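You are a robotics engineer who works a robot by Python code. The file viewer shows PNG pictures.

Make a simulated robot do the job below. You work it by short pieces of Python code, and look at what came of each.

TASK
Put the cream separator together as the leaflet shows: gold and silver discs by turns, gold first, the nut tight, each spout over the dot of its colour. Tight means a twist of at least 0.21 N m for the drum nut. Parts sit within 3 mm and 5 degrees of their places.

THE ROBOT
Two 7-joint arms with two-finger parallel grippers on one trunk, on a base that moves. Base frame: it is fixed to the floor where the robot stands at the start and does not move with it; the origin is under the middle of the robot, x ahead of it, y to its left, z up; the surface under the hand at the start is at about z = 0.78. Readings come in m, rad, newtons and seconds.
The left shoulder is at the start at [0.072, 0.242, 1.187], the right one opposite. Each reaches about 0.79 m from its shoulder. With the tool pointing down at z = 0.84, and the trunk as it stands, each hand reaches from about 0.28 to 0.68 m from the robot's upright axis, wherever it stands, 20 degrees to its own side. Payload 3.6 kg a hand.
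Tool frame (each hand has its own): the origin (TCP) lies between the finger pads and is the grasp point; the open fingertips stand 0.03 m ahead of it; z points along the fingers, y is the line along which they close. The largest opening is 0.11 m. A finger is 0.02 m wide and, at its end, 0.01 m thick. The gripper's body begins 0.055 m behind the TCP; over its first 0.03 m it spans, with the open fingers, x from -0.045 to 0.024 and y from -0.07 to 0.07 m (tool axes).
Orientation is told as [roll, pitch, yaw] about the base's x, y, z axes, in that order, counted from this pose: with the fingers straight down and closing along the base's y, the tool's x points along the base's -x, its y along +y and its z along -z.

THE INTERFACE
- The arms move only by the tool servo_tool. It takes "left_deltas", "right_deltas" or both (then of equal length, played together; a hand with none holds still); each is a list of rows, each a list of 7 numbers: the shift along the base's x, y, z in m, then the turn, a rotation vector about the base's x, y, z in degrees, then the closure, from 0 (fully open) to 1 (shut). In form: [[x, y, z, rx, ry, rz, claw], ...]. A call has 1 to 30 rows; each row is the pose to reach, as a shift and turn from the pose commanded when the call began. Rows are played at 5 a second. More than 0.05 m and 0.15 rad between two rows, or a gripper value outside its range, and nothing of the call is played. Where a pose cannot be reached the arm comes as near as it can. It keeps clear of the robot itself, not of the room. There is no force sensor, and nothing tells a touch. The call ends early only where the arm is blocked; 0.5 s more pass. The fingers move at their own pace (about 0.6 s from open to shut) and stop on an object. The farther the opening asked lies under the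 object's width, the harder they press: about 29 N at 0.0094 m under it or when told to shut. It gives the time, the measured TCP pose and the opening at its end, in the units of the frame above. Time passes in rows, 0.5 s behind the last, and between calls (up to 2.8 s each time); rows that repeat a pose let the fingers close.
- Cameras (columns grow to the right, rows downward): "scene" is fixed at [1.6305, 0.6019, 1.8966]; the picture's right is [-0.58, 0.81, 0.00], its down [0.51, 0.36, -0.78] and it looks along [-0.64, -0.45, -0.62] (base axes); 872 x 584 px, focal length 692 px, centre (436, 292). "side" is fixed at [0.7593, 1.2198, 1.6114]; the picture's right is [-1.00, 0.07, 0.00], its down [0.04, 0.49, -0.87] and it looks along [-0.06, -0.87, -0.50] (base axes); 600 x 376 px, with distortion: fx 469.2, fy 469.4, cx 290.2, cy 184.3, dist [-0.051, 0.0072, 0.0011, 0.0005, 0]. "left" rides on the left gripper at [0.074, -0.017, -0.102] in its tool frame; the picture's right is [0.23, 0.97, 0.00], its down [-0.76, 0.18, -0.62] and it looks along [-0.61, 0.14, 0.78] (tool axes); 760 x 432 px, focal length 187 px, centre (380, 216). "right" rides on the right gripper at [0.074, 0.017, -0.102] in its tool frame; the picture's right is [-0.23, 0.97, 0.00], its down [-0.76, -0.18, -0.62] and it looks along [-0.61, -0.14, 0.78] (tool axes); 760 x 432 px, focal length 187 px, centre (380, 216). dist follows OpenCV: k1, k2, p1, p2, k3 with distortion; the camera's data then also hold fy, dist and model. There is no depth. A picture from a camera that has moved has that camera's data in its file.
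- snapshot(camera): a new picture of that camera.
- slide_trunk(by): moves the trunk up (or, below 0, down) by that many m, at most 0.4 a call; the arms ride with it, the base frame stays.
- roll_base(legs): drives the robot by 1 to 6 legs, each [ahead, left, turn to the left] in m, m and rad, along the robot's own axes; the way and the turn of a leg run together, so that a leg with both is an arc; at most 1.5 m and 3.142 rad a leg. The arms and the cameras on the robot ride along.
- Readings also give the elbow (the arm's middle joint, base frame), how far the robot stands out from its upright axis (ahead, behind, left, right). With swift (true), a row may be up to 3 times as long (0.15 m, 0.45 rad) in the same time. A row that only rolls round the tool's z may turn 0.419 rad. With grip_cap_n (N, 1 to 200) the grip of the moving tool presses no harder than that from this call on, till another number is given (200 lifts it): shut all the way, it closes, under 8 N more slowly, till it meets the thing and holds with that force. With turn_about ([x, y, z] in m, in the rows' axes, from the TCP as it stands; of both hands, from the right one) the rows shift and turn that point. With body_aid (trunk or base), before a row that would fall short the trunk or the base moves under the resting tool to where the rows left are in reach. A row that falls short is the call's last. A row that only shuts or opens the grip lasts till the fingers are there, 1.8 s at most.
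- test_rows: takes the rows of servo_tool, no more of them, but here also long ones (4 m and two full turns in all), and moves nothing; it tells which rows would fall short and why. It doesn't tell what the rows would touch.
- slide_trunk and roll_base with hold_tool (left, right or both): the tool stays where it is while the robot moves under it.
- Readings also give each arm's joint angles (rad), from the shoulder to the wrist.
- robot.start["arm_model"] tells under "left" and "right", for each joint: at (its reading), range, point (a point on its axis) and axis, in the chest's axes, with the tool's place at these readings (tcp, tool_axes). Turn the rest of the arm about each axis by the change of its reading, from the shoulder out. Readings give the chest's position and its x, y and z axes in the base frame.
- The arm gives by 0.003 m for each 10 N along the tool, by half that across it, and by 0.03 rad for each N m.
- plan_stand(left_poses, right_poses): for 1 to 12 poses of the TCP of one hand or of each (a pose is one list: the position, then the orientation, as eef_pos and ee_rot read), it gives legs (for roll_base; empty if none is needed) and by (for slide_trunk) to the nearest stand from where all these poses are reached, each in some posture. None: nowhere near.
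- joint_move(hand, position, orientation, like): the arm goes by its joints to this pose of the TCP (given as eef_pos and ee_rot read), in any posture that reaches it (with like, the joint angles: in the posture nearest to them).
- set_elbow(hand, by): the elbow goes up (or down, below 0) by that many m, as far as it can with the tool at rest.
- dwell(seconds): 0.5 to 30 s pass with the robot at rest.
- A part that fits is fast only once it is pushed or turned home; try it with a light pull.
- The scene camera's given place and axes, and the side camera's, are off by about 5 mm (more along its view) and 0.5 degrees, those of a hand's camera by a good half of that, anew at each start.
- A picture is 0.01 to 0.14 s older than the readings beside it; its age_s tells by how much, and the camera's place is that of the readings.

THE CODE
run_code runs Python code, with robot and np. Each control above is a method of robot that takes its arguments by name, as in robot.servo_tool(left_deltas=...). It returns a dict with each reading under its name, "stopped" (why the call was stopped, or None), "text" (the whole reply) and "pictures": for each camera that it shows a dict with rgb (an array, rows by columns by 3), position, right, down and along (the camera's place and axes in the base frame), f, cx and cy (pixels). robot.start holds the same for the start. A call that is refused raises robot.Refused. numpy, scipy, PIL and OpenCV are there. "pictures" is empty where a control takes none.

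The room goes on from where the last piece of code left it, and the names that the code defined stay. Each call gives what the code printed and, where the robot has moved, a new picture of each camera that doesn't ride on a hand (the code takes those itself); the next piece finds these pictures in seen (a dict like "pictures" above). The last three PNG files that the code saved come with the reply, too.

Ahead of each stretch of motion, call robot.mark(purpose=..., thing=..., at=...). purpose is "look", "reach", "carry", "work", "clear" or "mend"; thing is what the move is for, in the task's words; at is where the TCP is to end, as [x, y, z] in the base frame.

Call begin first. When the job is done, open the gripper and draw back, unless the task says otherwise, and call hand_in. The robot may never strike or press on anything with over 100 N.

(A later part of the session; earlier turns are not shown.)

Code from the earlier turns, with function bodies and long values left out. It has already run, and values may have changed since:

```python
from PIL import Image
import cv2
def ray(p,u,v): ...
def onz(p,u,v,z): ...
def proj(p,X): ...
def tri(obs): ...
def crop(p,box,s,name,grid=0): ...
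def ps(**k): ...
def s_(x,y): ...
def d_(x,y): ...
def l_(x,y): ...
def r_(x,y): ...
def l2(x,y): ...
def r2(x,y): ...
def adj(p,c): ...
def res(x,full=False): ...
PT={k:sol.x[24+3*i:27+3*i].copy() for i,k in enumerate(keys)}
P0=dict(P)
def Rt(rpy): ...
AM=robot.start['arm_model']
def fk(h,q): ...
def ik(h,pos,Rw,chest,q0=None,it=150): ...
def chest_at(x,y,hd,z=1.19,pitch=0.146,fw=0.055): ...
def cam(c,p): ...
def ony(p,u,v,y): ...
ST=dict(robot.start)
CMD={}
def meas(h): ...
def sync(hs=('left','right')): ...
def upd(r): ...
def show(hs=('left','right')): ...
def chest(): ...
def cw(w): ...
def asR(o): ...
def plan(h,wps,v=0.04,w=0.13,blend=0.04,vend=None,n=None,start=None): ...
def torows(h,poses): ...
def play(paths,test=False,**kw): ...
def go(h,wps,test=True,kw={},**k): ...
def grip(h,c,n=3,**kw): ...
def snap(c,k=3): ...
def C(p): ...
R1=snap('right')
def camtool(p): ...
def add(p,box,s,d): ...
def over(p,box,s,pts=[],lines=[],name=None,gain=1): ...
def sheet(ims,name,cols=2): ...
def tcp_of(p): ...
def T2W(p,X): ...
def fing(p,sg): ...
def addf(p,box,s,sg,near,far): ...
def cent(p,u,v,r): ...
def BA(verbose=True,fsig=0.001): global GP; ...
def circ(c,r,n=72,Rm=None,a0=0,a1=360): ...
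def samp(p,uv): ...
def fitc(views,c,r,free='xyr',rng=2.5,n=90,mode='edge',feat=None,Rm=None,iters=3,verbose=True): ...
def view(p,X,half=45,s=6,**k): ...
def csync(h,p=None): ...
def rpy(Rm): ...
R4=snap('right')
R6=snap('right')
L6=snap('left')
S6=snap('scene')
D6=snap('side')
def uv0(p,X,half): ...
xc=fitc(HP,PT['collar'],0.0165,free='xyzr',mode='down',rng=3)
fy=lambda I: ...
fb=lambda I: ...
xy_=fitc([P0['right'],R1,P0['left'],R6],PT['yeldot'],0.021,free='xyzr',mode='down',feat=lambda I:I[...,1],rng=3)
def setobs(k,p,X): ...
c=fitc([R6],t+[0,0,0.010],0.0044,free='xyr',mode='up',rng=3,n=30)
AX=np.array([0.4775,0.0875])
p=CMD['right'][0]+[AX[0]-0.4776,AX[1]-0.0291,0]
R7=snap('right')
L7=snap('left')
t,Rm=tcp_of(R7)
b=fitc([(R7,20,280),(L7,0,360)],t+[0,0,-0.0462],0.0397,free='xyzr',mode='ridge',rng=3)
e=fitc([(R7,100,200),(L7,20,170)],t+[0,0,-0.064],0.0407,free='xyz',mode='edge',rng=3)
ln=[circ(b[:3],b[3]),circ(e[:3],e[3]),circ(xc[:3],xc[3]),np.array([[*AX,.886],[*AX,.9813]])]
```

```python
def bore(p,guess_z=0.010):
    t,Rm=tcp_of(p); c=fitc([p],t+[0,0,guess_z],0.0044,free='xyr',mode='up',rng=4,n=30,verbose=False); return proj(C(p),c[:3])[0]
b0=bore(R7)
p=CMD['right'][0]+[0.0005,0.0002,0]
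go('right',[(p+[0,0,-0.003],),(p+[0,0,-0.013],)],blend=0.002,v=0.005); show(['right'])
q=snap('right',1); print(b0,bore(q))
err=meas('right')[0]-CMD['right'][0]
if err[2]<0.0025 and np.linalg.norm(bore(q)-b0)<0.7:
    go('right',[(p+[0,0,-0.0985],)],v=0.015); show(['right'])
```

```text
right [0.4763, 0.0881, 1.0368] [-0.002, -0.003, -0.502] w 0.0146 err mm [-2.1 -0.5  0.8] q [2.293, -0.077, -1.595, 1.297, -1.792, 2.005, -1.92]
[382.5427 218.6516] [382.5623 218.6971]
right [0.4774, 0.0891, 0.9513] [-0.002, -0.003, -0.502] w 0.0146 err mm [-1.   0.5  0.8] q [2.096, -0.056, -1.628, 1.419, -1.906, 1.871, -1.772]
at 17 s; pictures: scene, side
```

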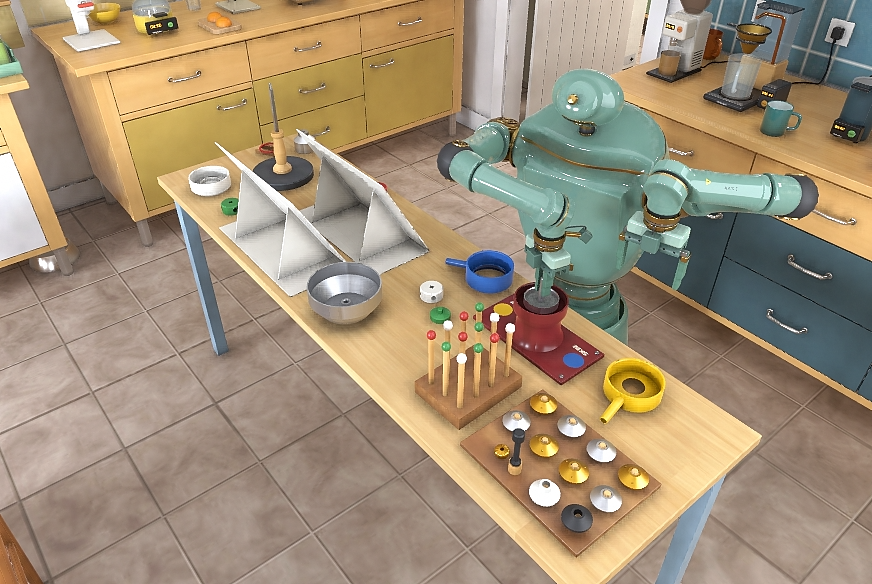

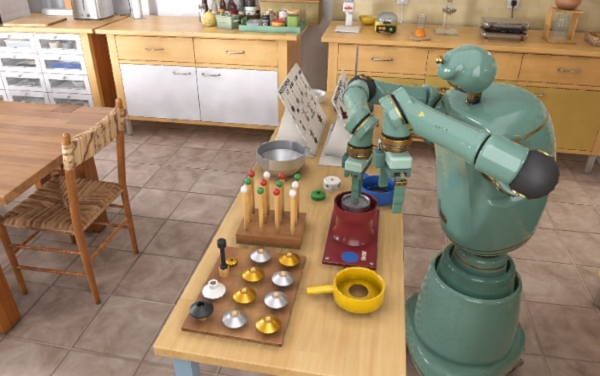

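```python
robot.mark(purpose='work',thing='drum bottom',at=[0.4775,0.0875,0.949])
p=CMD['right'][0].copy()
go('right',[(p+[-0.0003,-0.0005,-0.006],)],v=0.004); show(['right'])
R8=snap('right');L8=snap('left'); print(tcp_of(R8)[0],b0,bore(R8))
sheet([view(R8,[*AX,.92],110,3),view(L8,[*AX,.92],110,3)],'a.png')
```

```text
right [0.4776, 0.0889, 0.9509] [-0.001, 0.001, -0.503] w 0.0146 err mm [-0.5  0.8  6.4] q [2.093, -0.054, -1.628, 1.419, -1.908, 1.866, -1.77]
[0.4771 0.0875 0.9507] [382.5427 218.6516] [382.6048 217.3278]
at 17 s; pictures: scene, side, a.png
```

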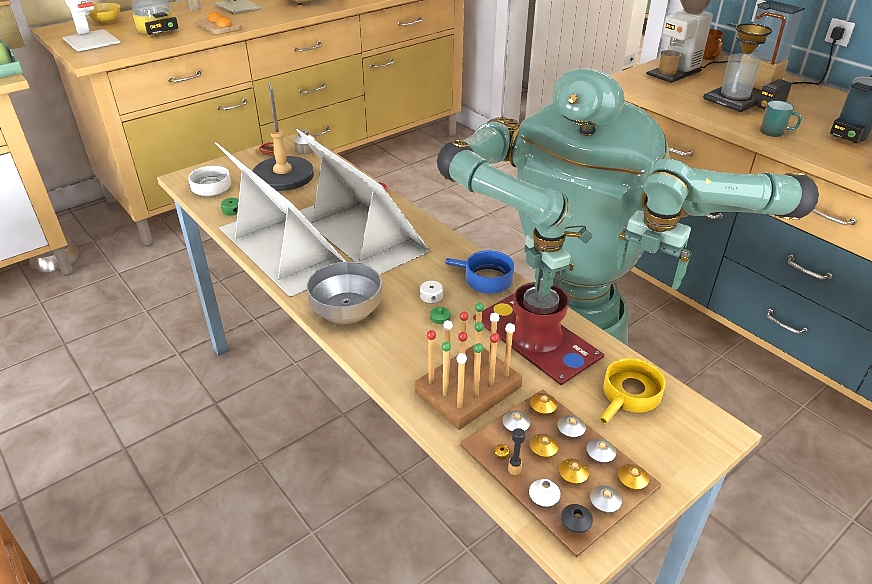

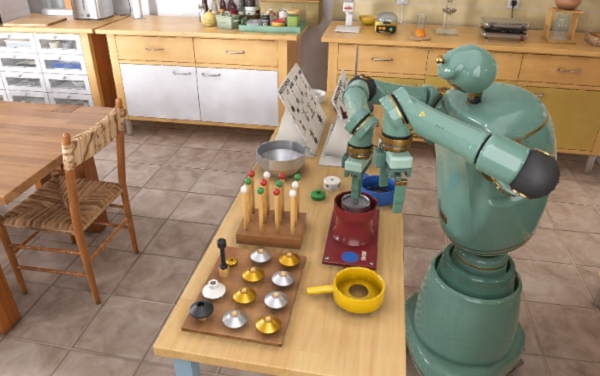

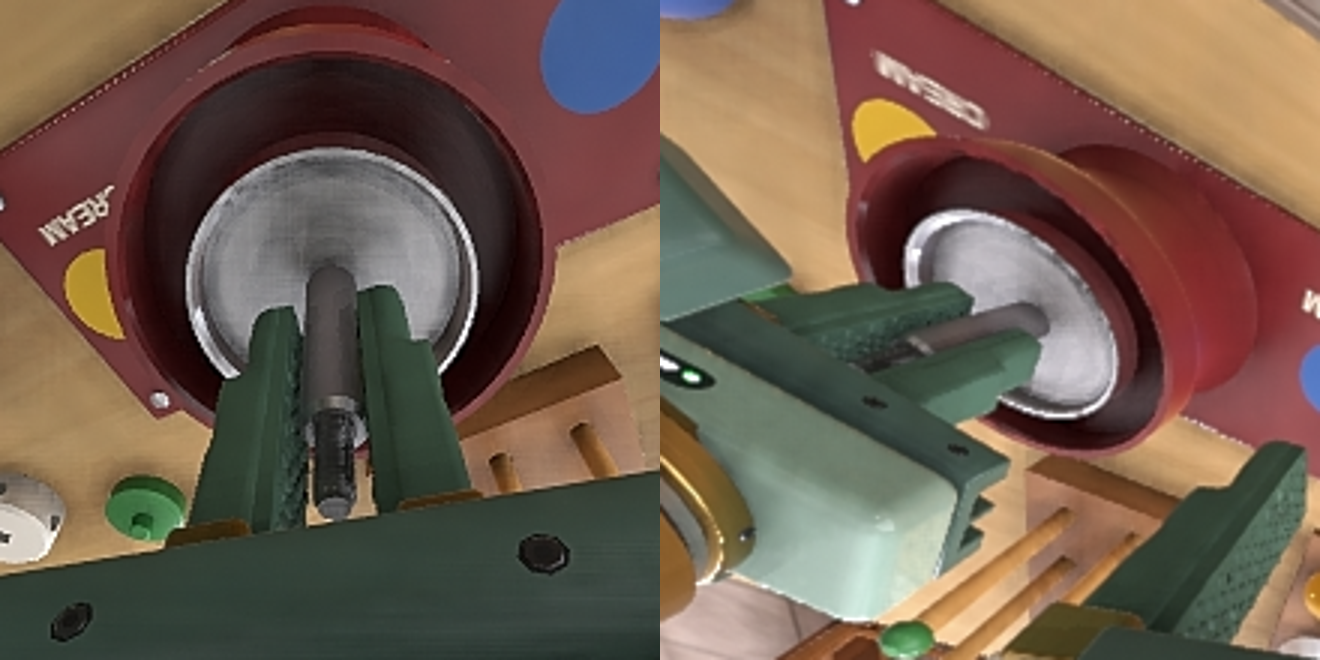

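```python
p=CMD['right'][0].copy()
go('right',[(p+[0,0,0.0085],)],v=0.005); show(['right'])
```

```text
right [0.4758, 0.087, 0.9537] [-0.003, -0.001, -0.502] w 0.0146 err mm [-2.3 -1.1  0.7] q [2.103, -0.056, -1.628, 1.414, -1.901, 1.873, -1.777]
at 19 s; pictures: scene, side
```

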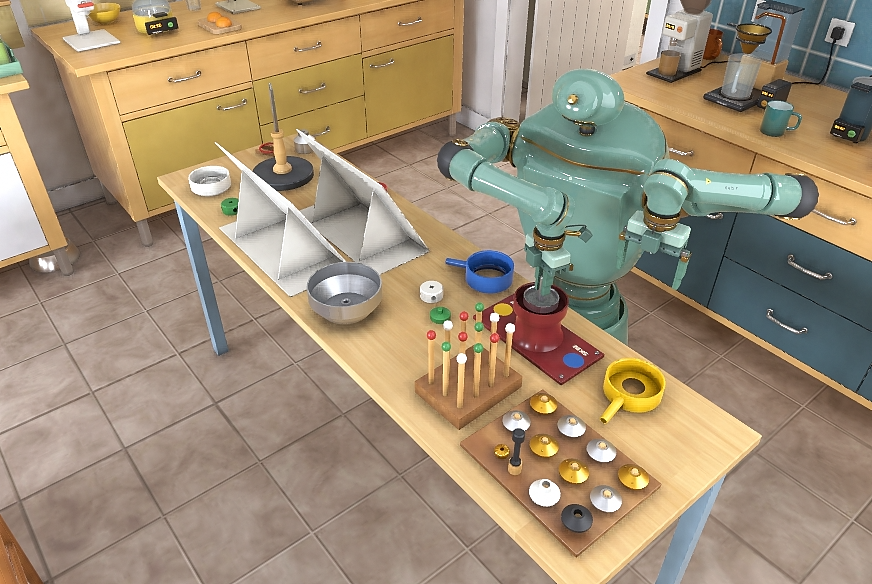

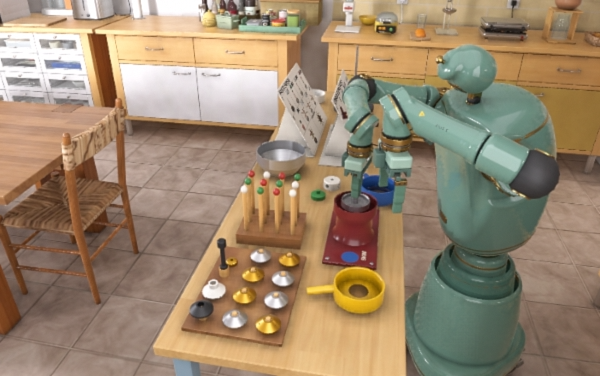

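```python
p=CMD['right'][0].copy()
robot.mark(purpose='carry',thing='drum bottom',at=[0.4775,0.0875,0.9507])
go('right',[(p+[0.0004,0.0003,-0.004],)],v=0.005)
robot.mark(purpose='clear',thing='drum bottom',at=[0.46,-0.12,1.19])
grip('right',cw(0.045),n=1)
p=CMD['right'][0].copy()
pr=plan('right',[(p+[0,0,0.13],),([0.46,-0.12,1.19],-0.3,0.1)],blend=0.05,v=0.045)
pl=plan('left',[([0.47,0.27,1.19],[0,0,0])],n=len(pr))
if play({'right':pr,'left':pl},test=True): play({'right':pr,'left':pl})
show()
NT=np.array([0.963,-0.269,0]);TT=np.array([0.269,0.963,0]);HD=-0.2725
def ab(X): X=np.array(X); return np.array([X[:2]@NT[:2],X[:2]@TT[:2]])
def xy(a,b,z=0): return a*NT+b*TT+np.array([0,0,z])
S=C(P0['scene']);D=C(P0['side'])
for n,uv in [('yellow cab foot',(145,246)),('yellow cab foot2',(453,133)),('blue cab',(628,258)),('blue cab2',(870,410)),('table leg',(220,354))]: print(n,ab(onz(S,*uv,0)))
print('ring',ab(tri([(S,150+715/6,70+468/6),(D,290+75.5,40+55.5)])[0]),tri([(S,150+715/6,70+468/6),(D,290+75.5,40+55.5)]))
X=tri([(S,150+720/6,70+78/6),(D,290+67.5,40+6)])[0];print('dryer top',X,ab(X))
print('hood',onz(S,150+922/6,70+478/6,.779),ab(onz(S,150+922/6,70+478/6,.779)))
X=tri([(S,150+880/6,70+355/6),(D,290+53,40+29)])[0];print('leaf far top',X,ab(X))
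X=tri([(C(P0['right']),1215/5,1112/5),(C(R1),384/2,571/2),(D,290+41.5,40+60.5)]);print('leaf near top',X,ab(X[0]))
print('leaf near bot',ab(PT['leafcorner']))
```

```text
test: left hand would fall short: row 2, 3, 4, 5, 6, 7, 8, 9, 10 (row 2: joint 1, 5 at its end (1 is at the shoulder); short by 0.008 m and 0.0 rad; another posture of the arm reaches the last pose; with body_aid the robot looks for a place from which the rows are in reach)
left [0.45, 0.3053, 1.0753] [0.001, 0.007, 0.0] w 0.1098 err mm [0.  0.3 0.3] q [2.726, 1.028, -2.016, 1.915, 2.848, -2.175, 1.592]
right [0.477, 0.0879, 0.9499] [-0.003, 0.003, -0.503] w 0.0445 err mm [-1.5 -0.5  0.9] q [2.094, -0.056, -1.632, 1.417, -1.902, 1.868, -1.772]
yellow cab foot [ 0.757  -1.9996]
yellow cab foot2 [-1.2117 -2.0265]
blue cab [-0.9891 -0.4758]
blue cab2 [-0.9146  0.6939]
table leg [ 0.8078 -1.0702]
ring [ 0.4672 -1.0622] (array([ 0.1642, -1.1489,  0.7916]), [array([-0. ,  0.5]), array([ 0.1, -0.3])])
dryer top [ 0.2637 -0.9804  1.0956] [ 0.5176 -0.8732]
hood [ 0.0825 -1.0634  0.779 ] [ 0.3655 -1.0019]
leaf far top [ 0.3674 -0.7761  1.0427] [ 0.5626 -0.6486]
leaf near top (array([ 0.4809, -0.3779,  1.041 ]), [array([0.8, 0. ]), array([-1.9,  0.5]), array([-0.1,  0.2])]) [ 0.5648 -0.2345]
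leaf near bot [ 0.4121 -0.2322]
at 20 s; pictures: scene, side
```

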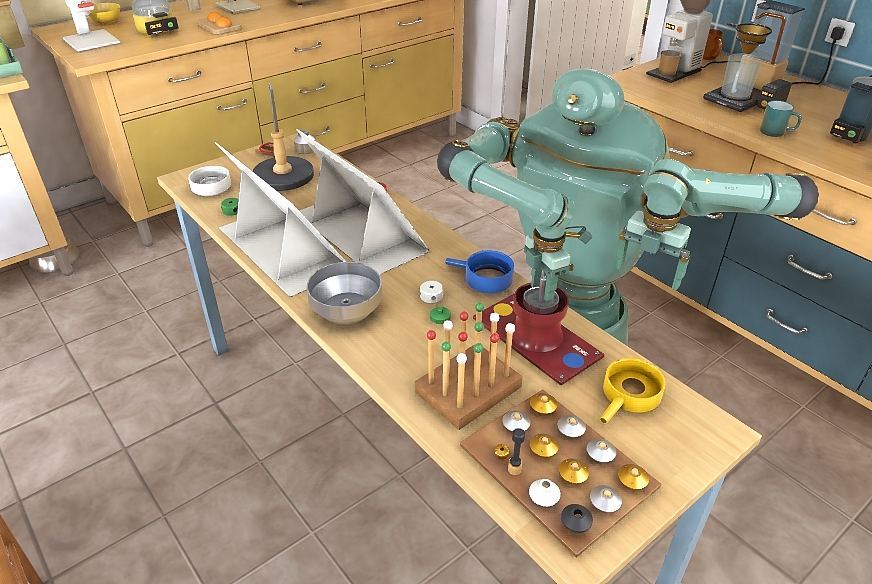

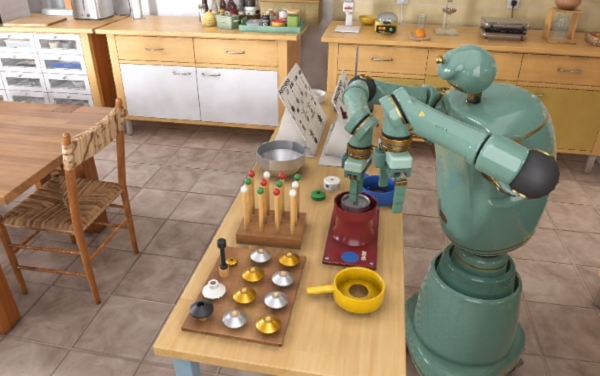

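```python
def stand(a,b,th,z=1.0696,pitch=0.2744,fw=0.0997):
    p=xy(a,b); return chest_at(p[0],p[1],HD+th,z,pitch,fw)
rs=np.random.RandomState(0)
def sols(h,pos,Rw,ch,N=24):
    rng=np.array(AM[h]['range']); out=[]
    for i in range(N):
        q0=np.array(AM['right']['at']) if i%2 else np.array(AM['left']['at']); q0=np.clip(q0+rs.randn(7)*[.4,.4,.4,.3,1.5,.1,2],rng[:,0],rng[:,1])
        q,e,el=ik(h,pos,Rw,ch,q0,it=60)
        if e<1e-3: out.append((q,el))
    return out
chB=stand(0.04,0.42,-0.35)
for nm,pos in [('black',[0.899,0.397,0.82]),('g1',[0.6775,0.212,0.82]),('g4',[0.745,0.442,0.82]),('sp hi',[*AX,1.04]),('sp lo',[*AX,0.93])]:
    print(nm)
    so=sols('left',pos,Rt([0,0,-0.6]),chB,14)
    for q,el in sorted(so,key=lambda s:s[0][5])[::max(1,len(so)//6)]: print('   ',q.round(2),el.round(2))
print('here'); 
for q,el in sols('left',[0.5,0.3,1.17],Rt([0,0,-0.0]),chest(),14): print('   ',q.round(2),el.round(2))
```

```text
black
    [ 1.76  0.96 -1.61  1.2   2.1  -1.74  0.8 ] [0.69 0.6  1.05]
    [ 1.92  0.94 -1.9   1.2   2.19 -1.6   0.74] [0.69 0.59 1.07]
    [ 1.94  0.94 -1.93  1.2   2.2  -1.59  0.73] [0.69 0.59 1.07]
    [ 2.    0.92 -2.03  1.2   2.24 -1.54  0.7 ] [0.69 0.59 1.08]
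    [ 2.01  0.91 -2.06  1.2   2.25 -1.52  0.69] [0.69 0.59 1.09]
    [ 2.04  0.91 -2.11  1.2   2.27 -1.5   0.68] [0.69 0.59 1.09]
g1
    [ 1.62  0.64 -1.45  1.77  2.02 -1.94  1.77] [0.7  0.5  1.01]
    [ 1.79  0.64 -1.68  1.77  2.04 -1.74  1.69] [0.7  0.5  1.05]
    [ 1.85  0.64 -1.75  1.77  2.05 -1.68  1.66] [0.7  0.5  1.06]
    [ 2.13  0.55 -2.13  1.77  2.12 -1.34  1.51] [0.69 0.48 1.13]
    [ 2.37  0.34 -2.51  1.77 -1.33  0.96 -2.39] [0.66 0.43 1.19]
    [ 2.11  0.55 -2.11  1.77 -1.79  1.35 -2.39] [0.69 0.48 1.12]
    [ 1.77  0.64 -1.65  1.77 -2.2   1.77 -2.54] [0.7  0.5  1.04]
g4
    [ 1.7   1.35 -1.59  2.02  2.   -1.73  1.23] [0.64 0.71 1.05]
    [ 2.07  1.33 -2.01  2.02  2.   -1.61  1.18] [0.64 0.7  1.07]
    [ 2.2   1.32 -2.16  2.02  2.   -1.56  1.16] [0.64 0.7  1.08]
    [ 2.48  1.24 -2.51  2.02 -1.94  1.41 -2.84] [0.65 0.69 1.12]
    [ 2.14  1.33 -2.09  2.02 -2.08  1.58 -2.91] [0.64 0.7  1.08]
    [ 1.81  1.35 -1.71  2.02 -2.17  1.7  -2.96] [0.64 0.71 1.06]
    [ 0.79  1.19 -0.5   2.02 -2.63  2.19  3.  ] [0.62 0.7  0.96]
sp hi
    [ 1.95 -0.04 -1.15  1.54  2.77 -2.65  2.74] [0.62 0.31 1.11]
    [ 2.5   0.02 -1.78  1.54  2.77 -1.73  1.95] [0.58 0.36 1.25]
    [ 2.62 -0.01 -1.93  1.54  2.86 -1.6   1.8 ] [0.56 0.36 1.28]
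    [ 2.57  0.01 -1.86  1.54 -1.32  1.65 -2.27] [0.57 0.36 1.26]
    [ 2.45  0.03 -1.73  1.54 -1.52  1.79 -2.25] [0.59 0.35 1.24]
    [ 2.34  0.04 -1.6   1.54 -1.7   1.92 -2.25] [0.6  0.35 1.21]
    [ 2.3   0.04 -1.55  1.54 -1.77  1.99 -2.26] [0.61 0.34 1.2 ]
sp lo
    [ 1.94  0.05 -1.49  1.67  2.34 -2.02  2.32] [0.63 0.33 1.1 ]
    [ 2.07  0.06 -1.63  1.67  2.36 -1.82  2.2 ] [0.63 0.33 1.13]
    [ 2.18  0.04 -1.74  1.67  2.39 -1.67  2.1 ] [0.62 0.34 1.16]
    [ 2.44 -0.04 -2.01  1.67 -1.33  1.33 -2.06] [0.58 0.34 1.23]
    [ 2.39 -0.02 -1.96  1.67 -1.42  1.39 -2.05] [0.59 0.34 1.22]
    [ 1.98  0.06 -1.54  1.67 -2.06  1.94 -2.13] [0.63 0.33 1.11]
here
at 20 s; pictures: none, as the robot has not moved
```

```python
robot.mark(purpose='clear',thing='drum bottom',at=[0.45,-0.10,1.08])
p=CMD['right'][0].copy()
go('right',[(p+[0,0,0.11],),([0.45,-0.10,1.08],-0.15,0.3)],blend=0.04,v=0.045); show()
for b_ in(-1.05,-1.12,-1.2):
    chA=stand(-0.04,b_,0)
    for h,pos,yw in[('left',xy(.467,-1.062,.82),HD-0.3),('right',xy(.3655,-1.002,.85),HD+0.2),('right',xy(.467,-1.062,.82),HD),('left',xy(.3655,-1.002,.85),HD-.3)]:
        q,e,el=ik(h,pos,Rt([0,0,yw]),chA,ST[h+'_joint angles']); print(b_,h,q.round(2),round(e,4),ab(el).round(2),el[2].round(2))
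src=np.float32([[384,571],[507,221]])
def leafview(p,name,W=1680):
    A=xy(0.5648,-0.2335,1.041);B=xy(0.5626,-0.6486,1.042);Cc=xy(0.412,-0.648,0.782);Dd=xy(0.412,-0.2322,0.782)
    H=int(W*0.301/0.415); M=cv2.getPerspectiveTransform(np.float32(proj(C(p),[A,B,Cc,Dd])-.5),np.float32([[0,0],[W,0],[W,H],[0,H]]))
    a=cv2.warpPerspective(p['rgb'],M,(W,H),flags=cv2.INTER_CUBIC); Image.fromarray(np.clip(a*1.3,0,255).astype(np.uint8)).save(name)
leafview(R1,'a.png')
```

```text
left [0.45, 0.3053, 1.0753] [0.001, 0.007, 0.0] w 0.1098 err mm [0.  0.3 0.3] q [2.742, 1.026, -2.018, 1.913, 2.864, -2.185, 1.599]
right [0.4478, -0.1007, 1.0807] [0.001, 0.002, -0.151] w 0.0796 err mm [-2.2 -0.7  0.7] q [2.423, 0.517, -1.585, 1.819, -1.737, 2.107, -2.375]
-1.05 left [ 1.97  0.13 -1.9   1.57  2.14 -1.5   1.53] 0.0002 [ 0.39 -0.8 ] 1.09
-1.05 right [ 1.96  0.07 -1.75  1.85 -2.    1.65 -2.08] 0.0 [ 0.39 -1.29] 1.09
-1.05 right [ 1.89  0.23 -1.8   1.63 -2.02  1.62 -2.23] 0.0 [ 0.39 -1.33] 1.07
-1.05 left [ 2.12  0.34 -1.93  2.11  2.08 -1.44  1.82] 0.0 [ 0.37 -0.73] 1.14
-1.12 left [ 1.98  0.34 -1.91  1.73  2.09 -1.5   1.49] 0.0 [ 0.38 -0.8 ] 1.1
-1.12 right [ 1.95 -0.15 -1.74  1.6  -1.97  1.65 -2.11] 0.0 [ 0.38 -1.29] 1.09
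-1.12 right [ 1.88  0.01 -1.79  1.42 -1.99  1.63 -2.23] 0.0002 [ 0.39 -1.34] 1.07
-1.12 left [ 2.12  0.59 -1.96  2.25  2.04 -1.48  1.73] 0.0001 [ 0.35 -0.73] 1.13
-1.2 left [ 1.98  0.58 -1.92  1.86  2.05 -1.52  1.39] 0.0001 [ 0.35 -0.81] 1.09
-1.2 right [ 1.76 -0.4  -1.57  1.23 -2.27  1.91 -2.33] 0.0016 [ 0.35 -1.29] 1.04
-1.2 right [ 1.86 -0.27 -1.79  1.07 -1.95  1.65 -2.31] 0.0001 [ 0.37 -1.33] 1.06
-1.2 left [ 2.13  0.89 -1.99  2.33  2.03 -1.56  1.56] 0.0 [ 0.29 -0.73] 1.11
at 22 s; pictures: scene, side, a.png
```

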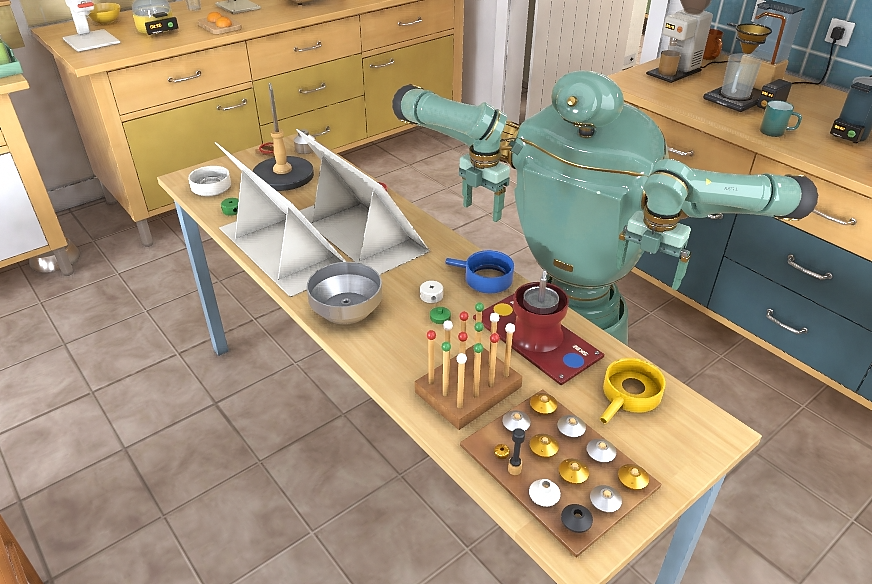

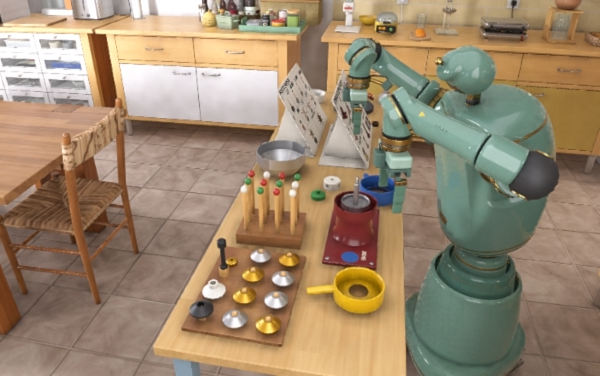

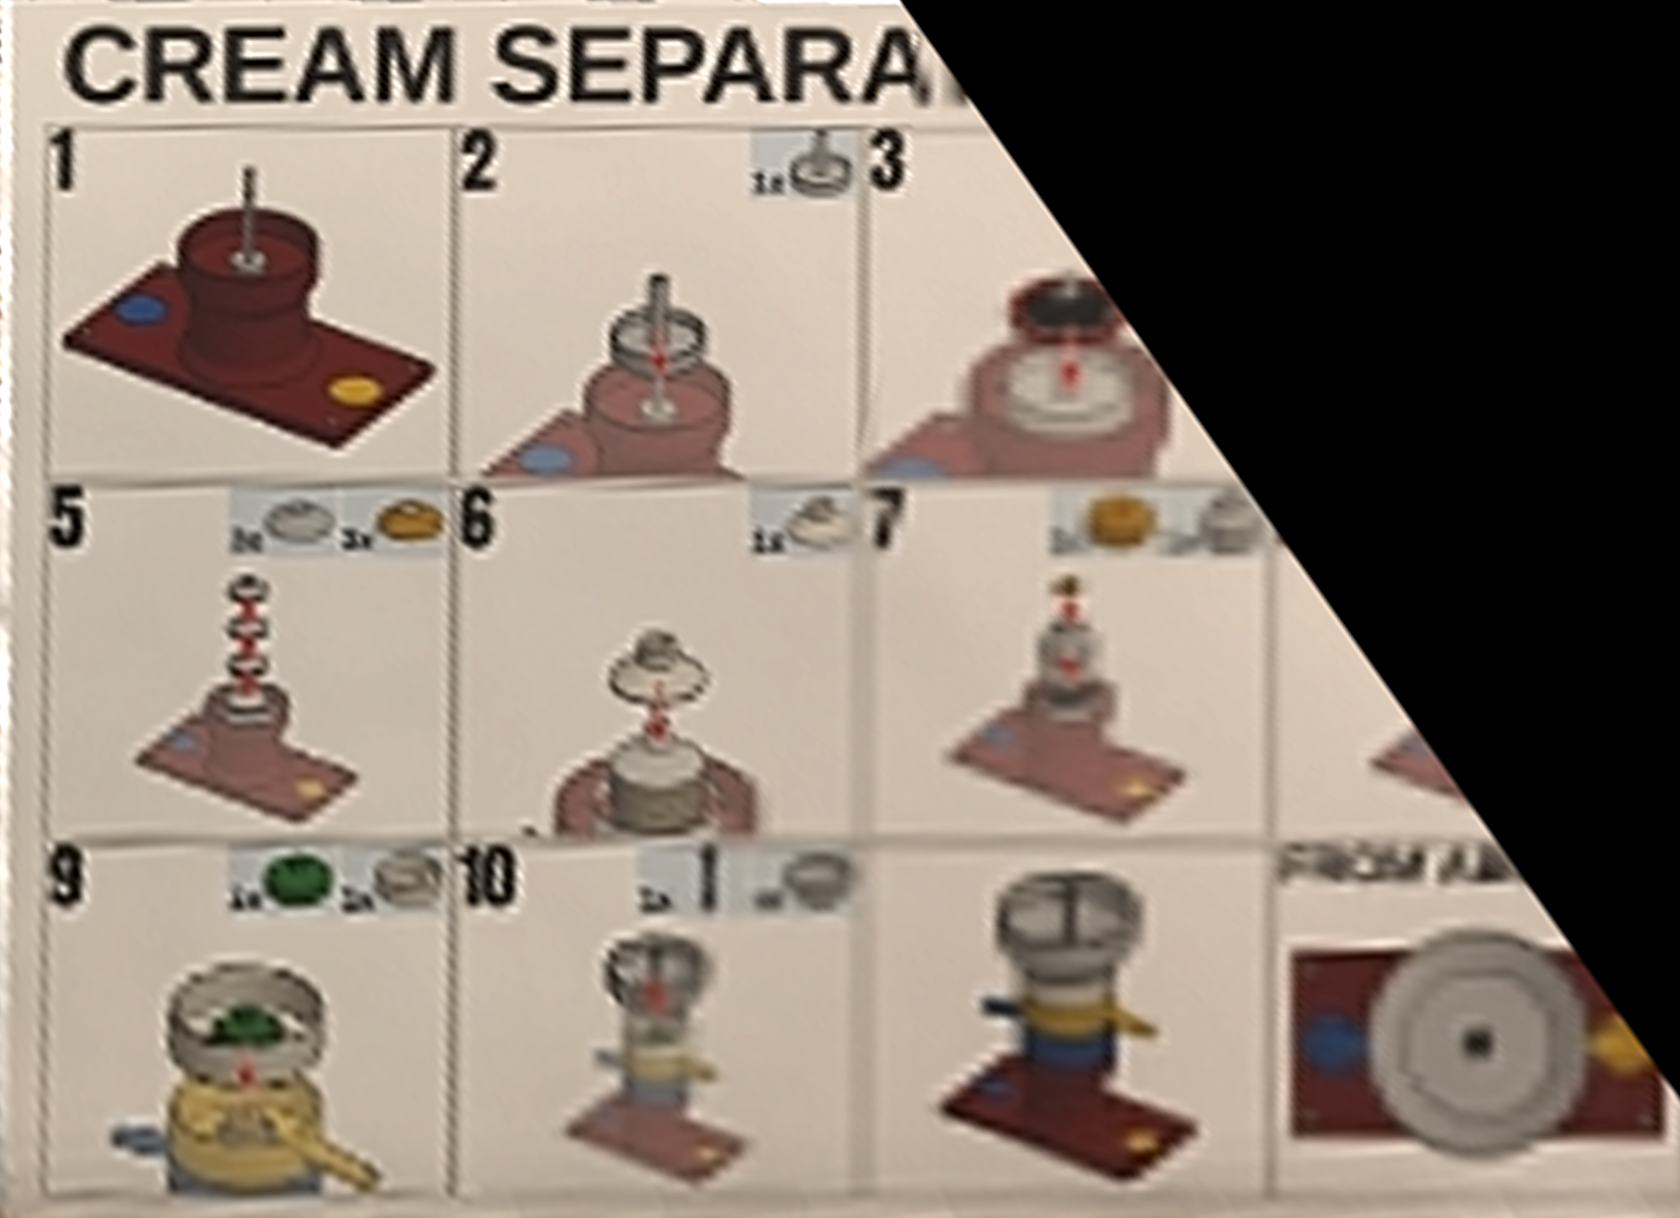

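```python
R9=snap('right'); L9=snap('left')
def Vm(th):
    return np.eye(2) if abs(th)<1e-6 else np.array([[np.sin(th),-(1-np.cos(th))],[1-np.cos(th),np.sin(th)]])/th
def R2d(t): return np.array([[np.cos(t),-np.sin(t)],[np.sin(t),np.cos(t)]])
def legs_to(goals):
    x,y,h=ST['robot x, y, heading']; p=np.array([x,y]); out=[]
    for a,b,th in goals:
        g=xy(a,b)[:2]; dth=HD+th-h
        if abs(dth)<0.004: dth=0
        v=np.linalg.solve(Vm(dth),R2d(-h)@(g-p)); out.append([float(v[0]),float(v[1]),float(dth)]); p=g; h+=dth
    return out
def drive(goals,**k):
    lg=legs_to(goals); print(np.round(lg,3)); r=robot.roll_base(legs=lg,**k); upd(r); print(r['text']); sync()
    print('ab',ab(ST['robot x, y, heading']),ST['robot x, y, heading'][2]-HD)
robot.mark(purpose='reach',thing='red ring',at=[0.164,-1.149,0.82])
drive([(-0.05,-0.22,0),(-0.06,-1.13,0)])
```

```text
[[-0.079 -0.206 -0.274]
 [-0.01  -0.91   0.   ]]
time_s: 28.4
left_eef_pos: [0.156, -0.8942, 1.0742]
left_ee_rot: [0.003, 0.007, -0.277]
left_width: 0.1098
left_joint angles: [2.742, 1.026, -2.018, 1.913, 2.862, -2.185, 1.599]
left_elbow: [0.0093, -0.6512, 1.1984]
right_eef_pos: [0.043, -1.2815, 1.079]
right_ee_rot: [0.0, -0.002, -0.428]
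right_width: 0.0766
right_joint angles: [2.423, 0.518, -1.583, 1.824, -1.74, 2.103, -2.368]
right_elbow: [-0.1174, -1.5145, 1.2162]
trunk travel left (down, up): [-0.182, 0.581]
robot x, y, heading: [-0.361, -1.0618, -0.272]
stands out: [0.505, 0.309, 0.568, 0.43]
chest position: [-0.2654, -1.0908, 1.0684]
chest axes: [[0.9257, -0.2613, -0.2736], [0.2719, 0.9623, 0.0012], [0.263, -0.0755, 0.9618]]
ab [-0.062  -1.1196] 0.0005000000000000004
at 28 s; pictures: scene, side
```

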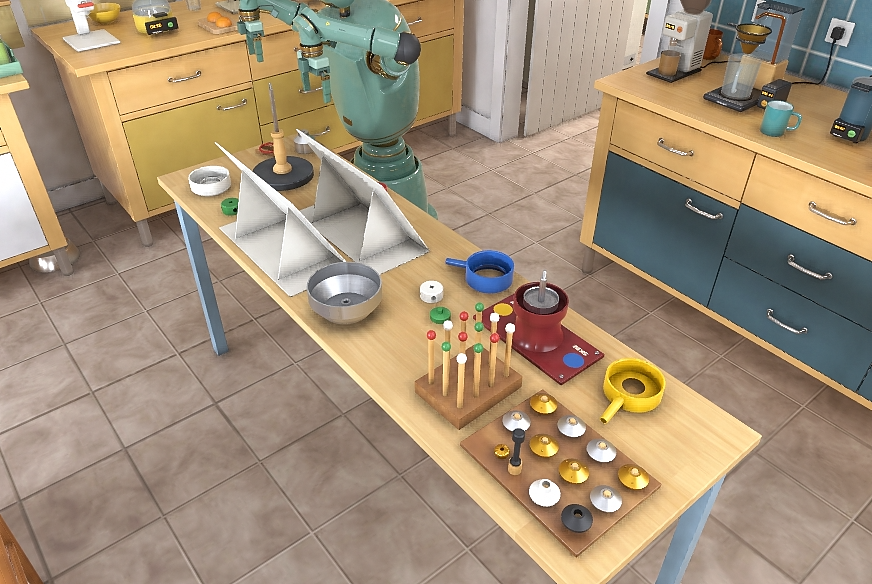

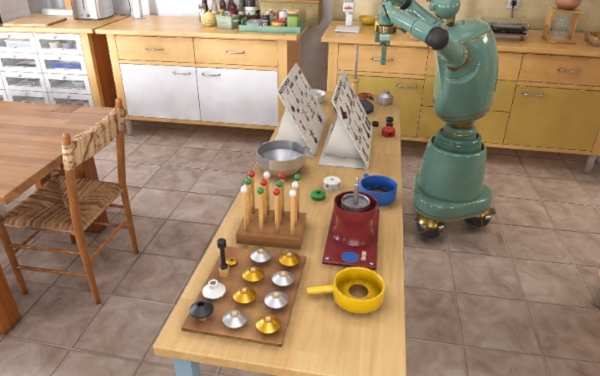

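```python
R10=snap('right'); L10=snap('left'); S10=snap('scene'); D10=snap('side')
leafview(L10,'a.png'); crop(R10,(0,0,760,432),2,'b.png'); crop(L10,(0,0,760,432),2,'c.png')
```

```text
at 28 s; pictures: a.png, b.png, c.png
```

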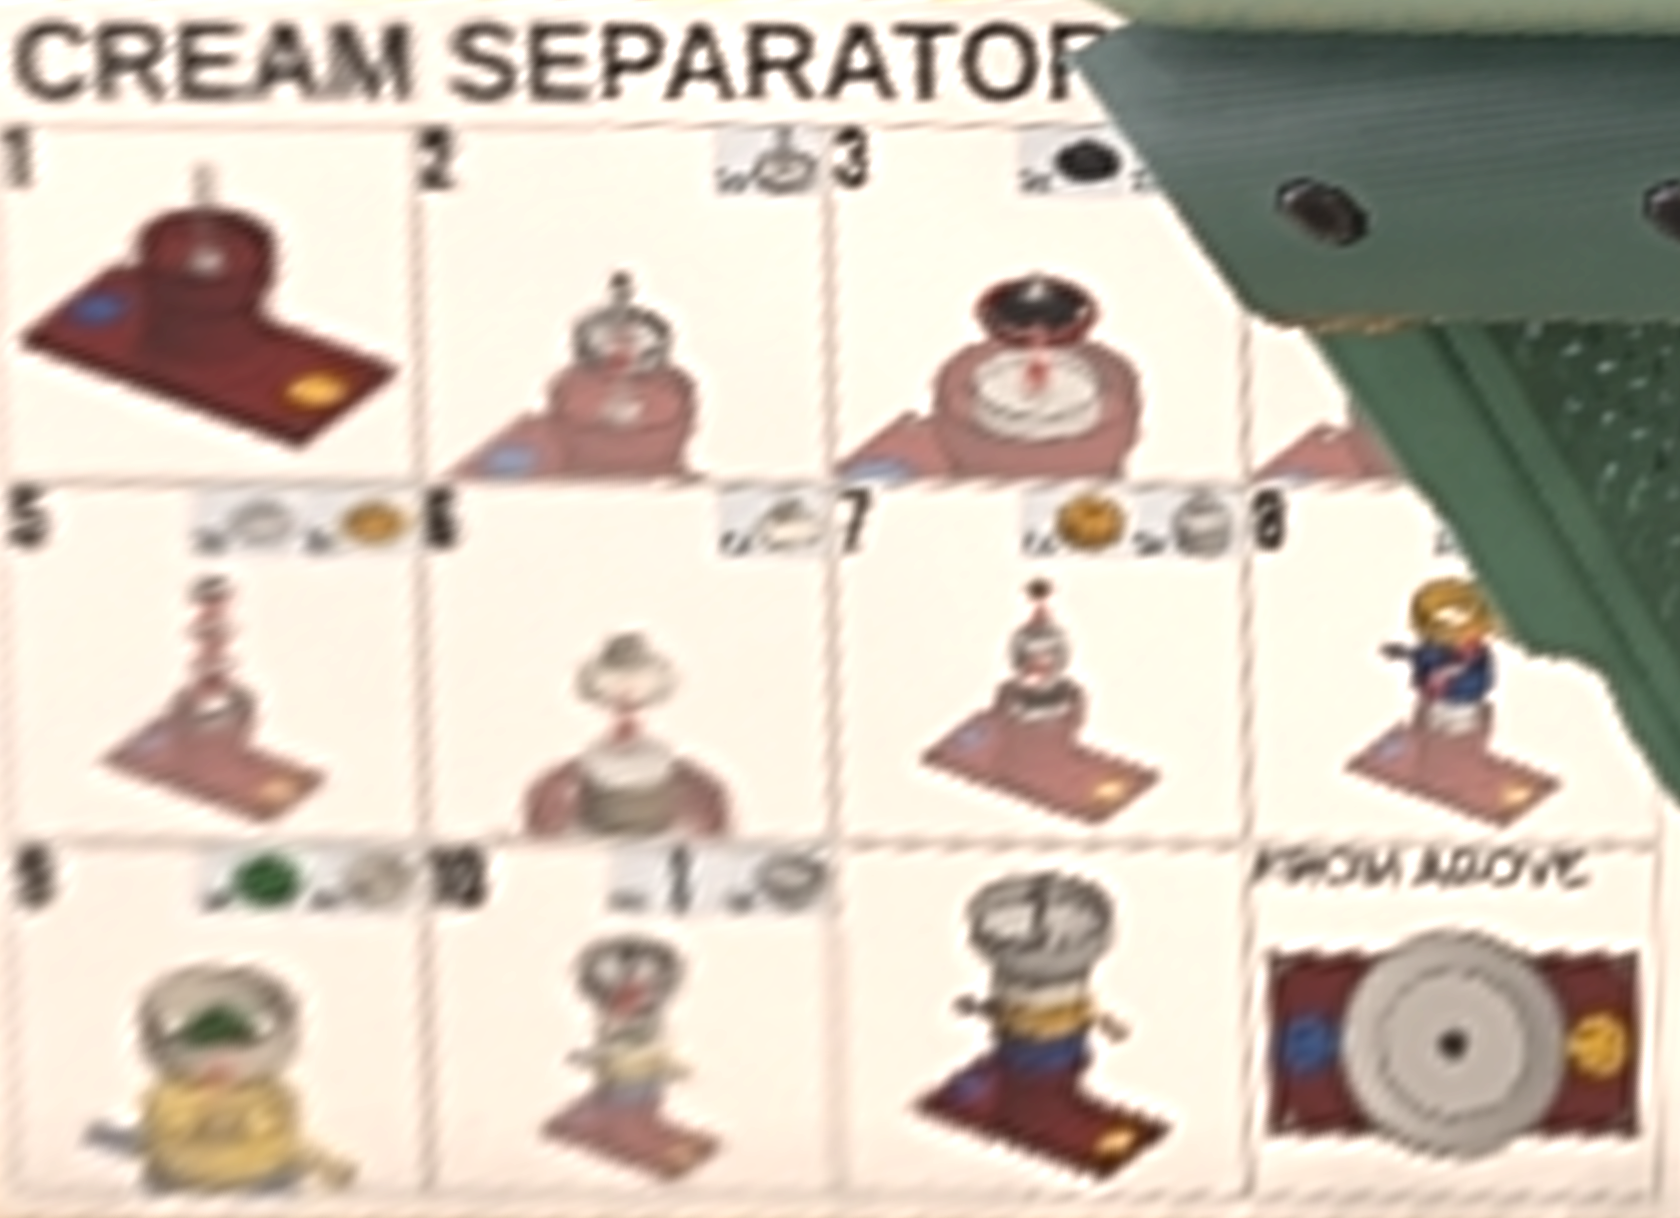

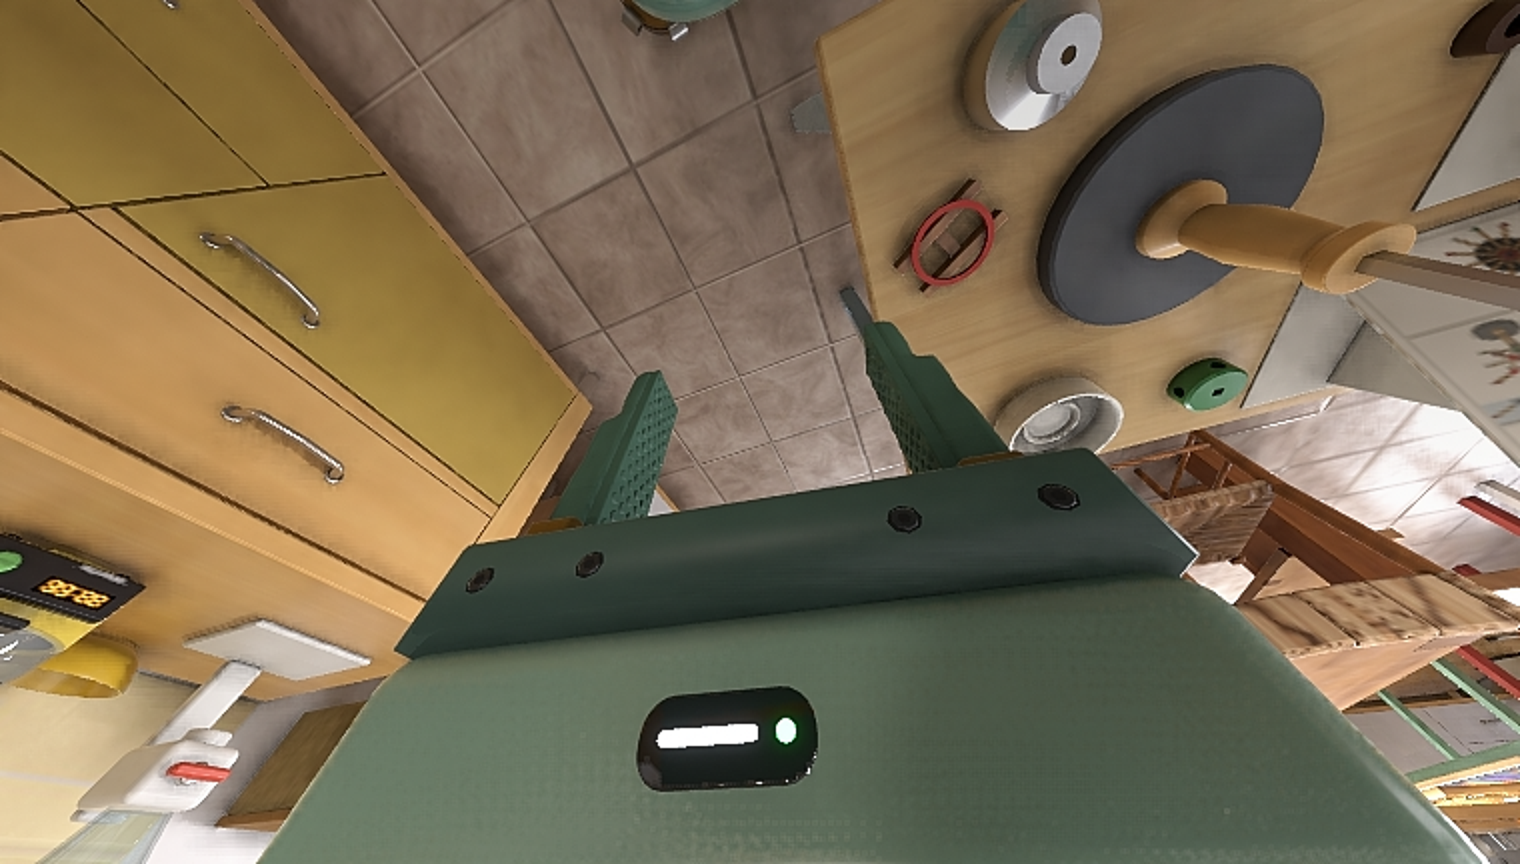

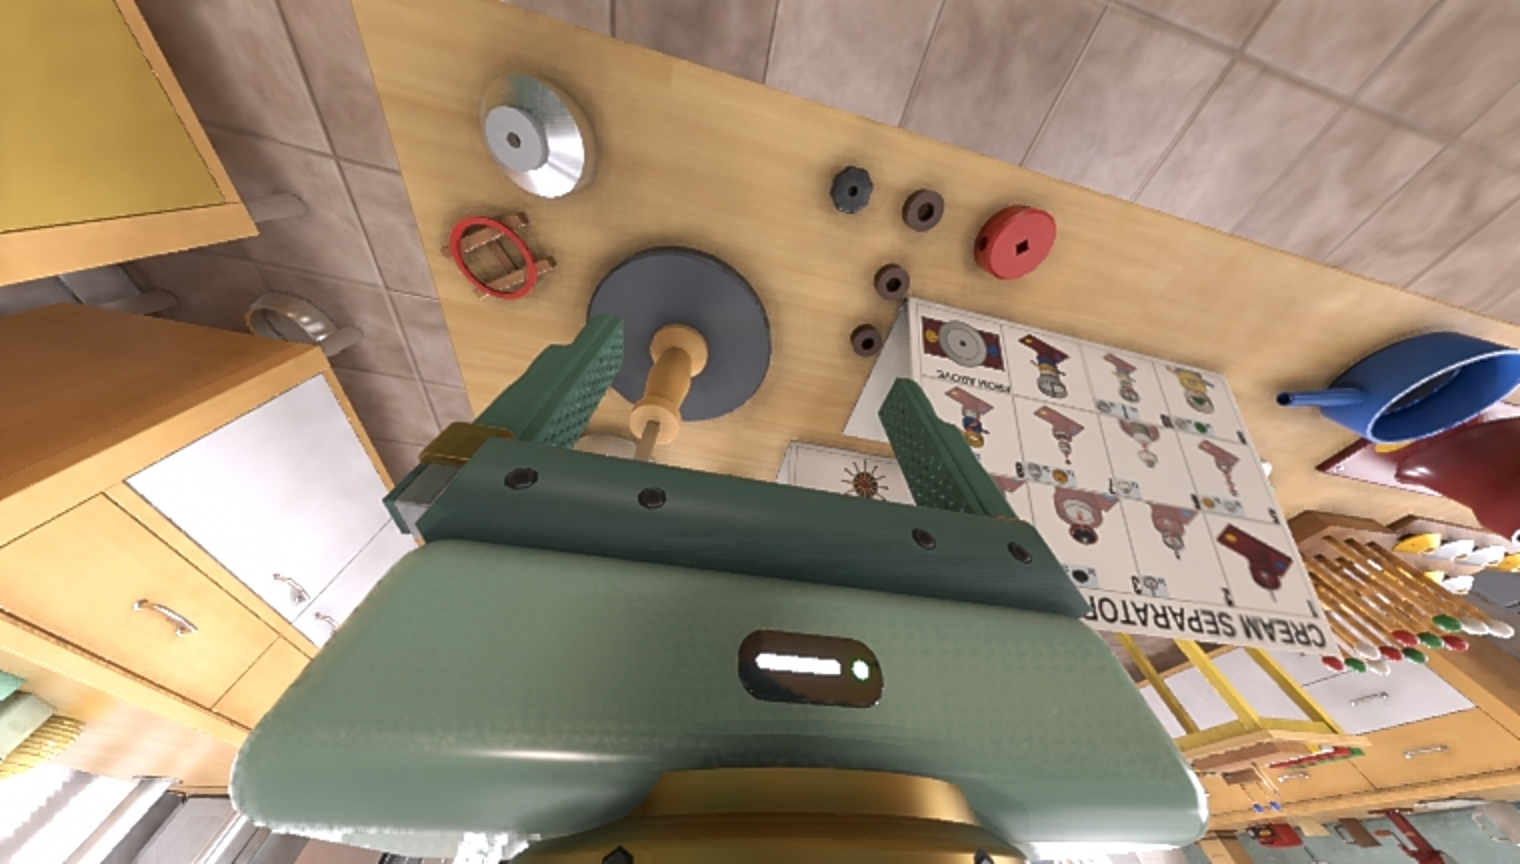

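```python
l,r_=C(L10),C(R10)
print('hood hole',tri([(l,514/2,140/2),(r_,1069/2,54/2)]))
print('ring c',tri([(l,492/2,257/2),(r_,954/2,243/2)]))
print('leafcorner',ab(onz(l,1227/2,372/2,.781)),ab(onz(l,910/2,298/2,.781)))
crop(L10,(210,25,310,160),8,'a.png');crop(R10,(430,0,580,235),5,'b.png')
```

```text
hood hole (array([ 0.0743, -1.0624,  0.8466]), [array([0. , 0.1]), array([ 0. , -0.1])])
ring c (array([ 0.1585, -1.1462,  0.7996]), [array([-0. ,  0.5]), array([-0.1, -0.5])])
leafcorner [ 0.4078 -0.2279] [ 0.4118 -0.6495]
at 28 s; pictures: a.png, b.png
```

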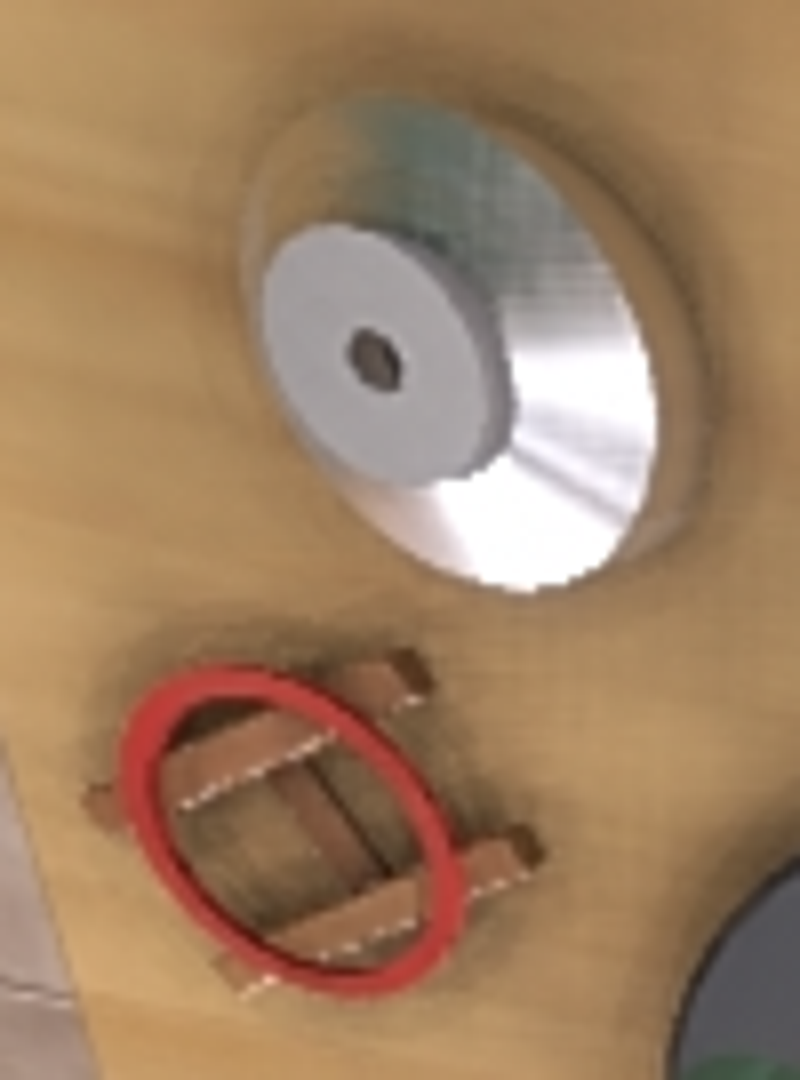

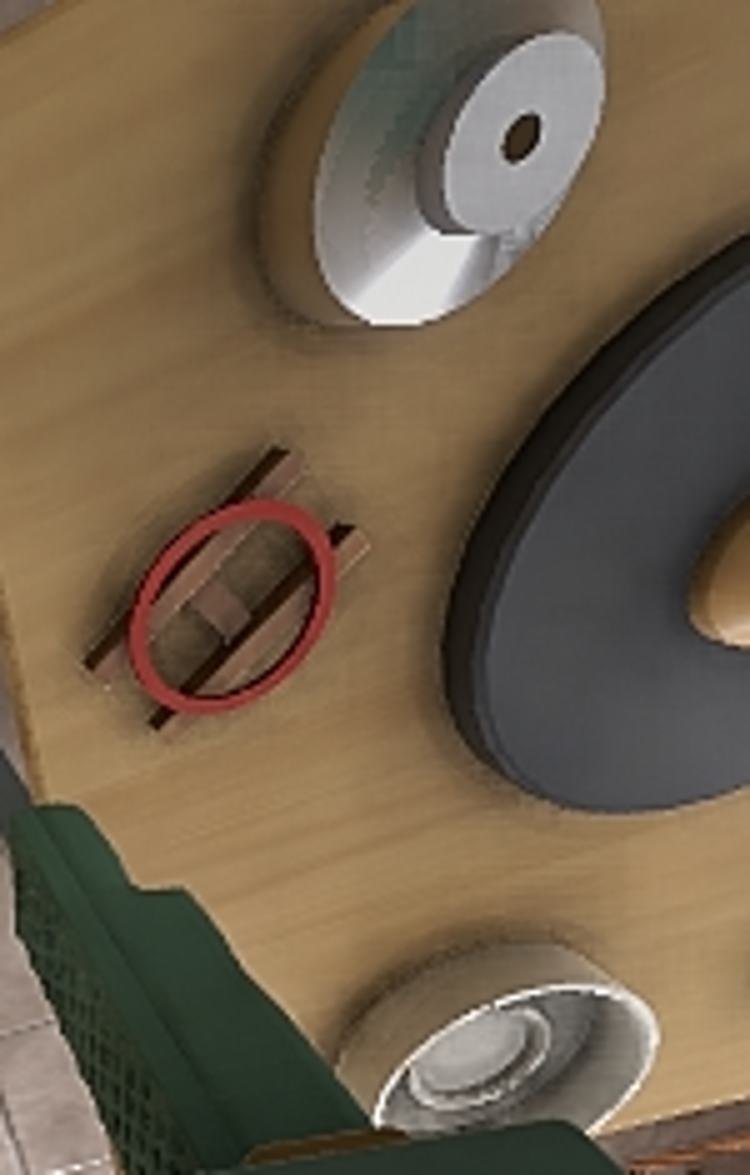

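```python
fr=lambda I:I[...,0]-1.5*I[...,1]+0.3*I[...,2]
ro=fitc([L10,R10],[0.1585,-1.1462,0.7996],0.037,free='xyzr',mode='down',feat=fr,rng=3)
ri=fitc([L10,R10],ro[:3],0.031,free='xyzr',mode='up',feat=fr,rng=3)
hn=fitc([L10,R10],[0.0743,-1.0624,0.8466],0.021,free='xyzr',mode='edge',rng=3)
hh=fitc([L10,R10],[0.0743,-1.0624,0.8466],0.0045,free='xyzr',mode='up',rng=2)
hs=fitc([(L10,0,170),(R10,190,350)],[*hn[:2],0.812],0.037,free='zr',mode='edge',rng=4)
for nm,(a_,b_) in {'rail1 +':((390,672),(293,468)),'rail2 +':((505,850),(358,542)),'rail2 -':((226,978),(172,727))}.items():
    print(nm,tri([(l,210+a_[0]/8,25+a_[1]/8),(r_,430+b_[0]/5,b_[1]/5)]))
ln=[circ(ro[:3],ro[3]),circ(ri[:3],ri[3]),circ(hn[:3],hn[3]),circ(hs[:3],hs[3]),circ([*hn[:2],.779],hs[3])]
sheet([over(L10,(210,25,310,160),6,lines=ln),over(R10,(440,0,570,150),5,lines=ln)],'a.png')
sheet([view(R9,[*AX,.91],55,12),view(L9,[*AX,.91],55,12)],'b.png',cols=2)
```

```text
circle [ 0.1617 -1.1476  0.7958  0.0373] n 180 mad px 0.14
circle [ 0.1617 -1.1474  0.7954  0.0301] n 177 mad px 0.13
circle [ 0.0748 -1.0626  0.8465  0.018 ] n 167 mad px 0.16
circle [ 0.0747 -1.0627  0.8466  0.0043] n 180 mad px 0.13
circle [ 0.0748 -1.0626  0.8183  0.0368] n 139 mad px 0.13
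rail1 + (array([ 0.1296, -1.1125,  0.7921]), [array([0., 1.]), array([-0.1, -1. ])])
rail2 + (array([ 0.1674, -1.1013,  0.7924]), [array([-0. ,  0.6]), array([-0.1, -0.6])])
rail2 - (array([ 0.1912, -1.181 ,  0.7946]), [array([ 0. , -0.7]), array([0.2, 0.6])])
at 28 s; pictures: a.png
```

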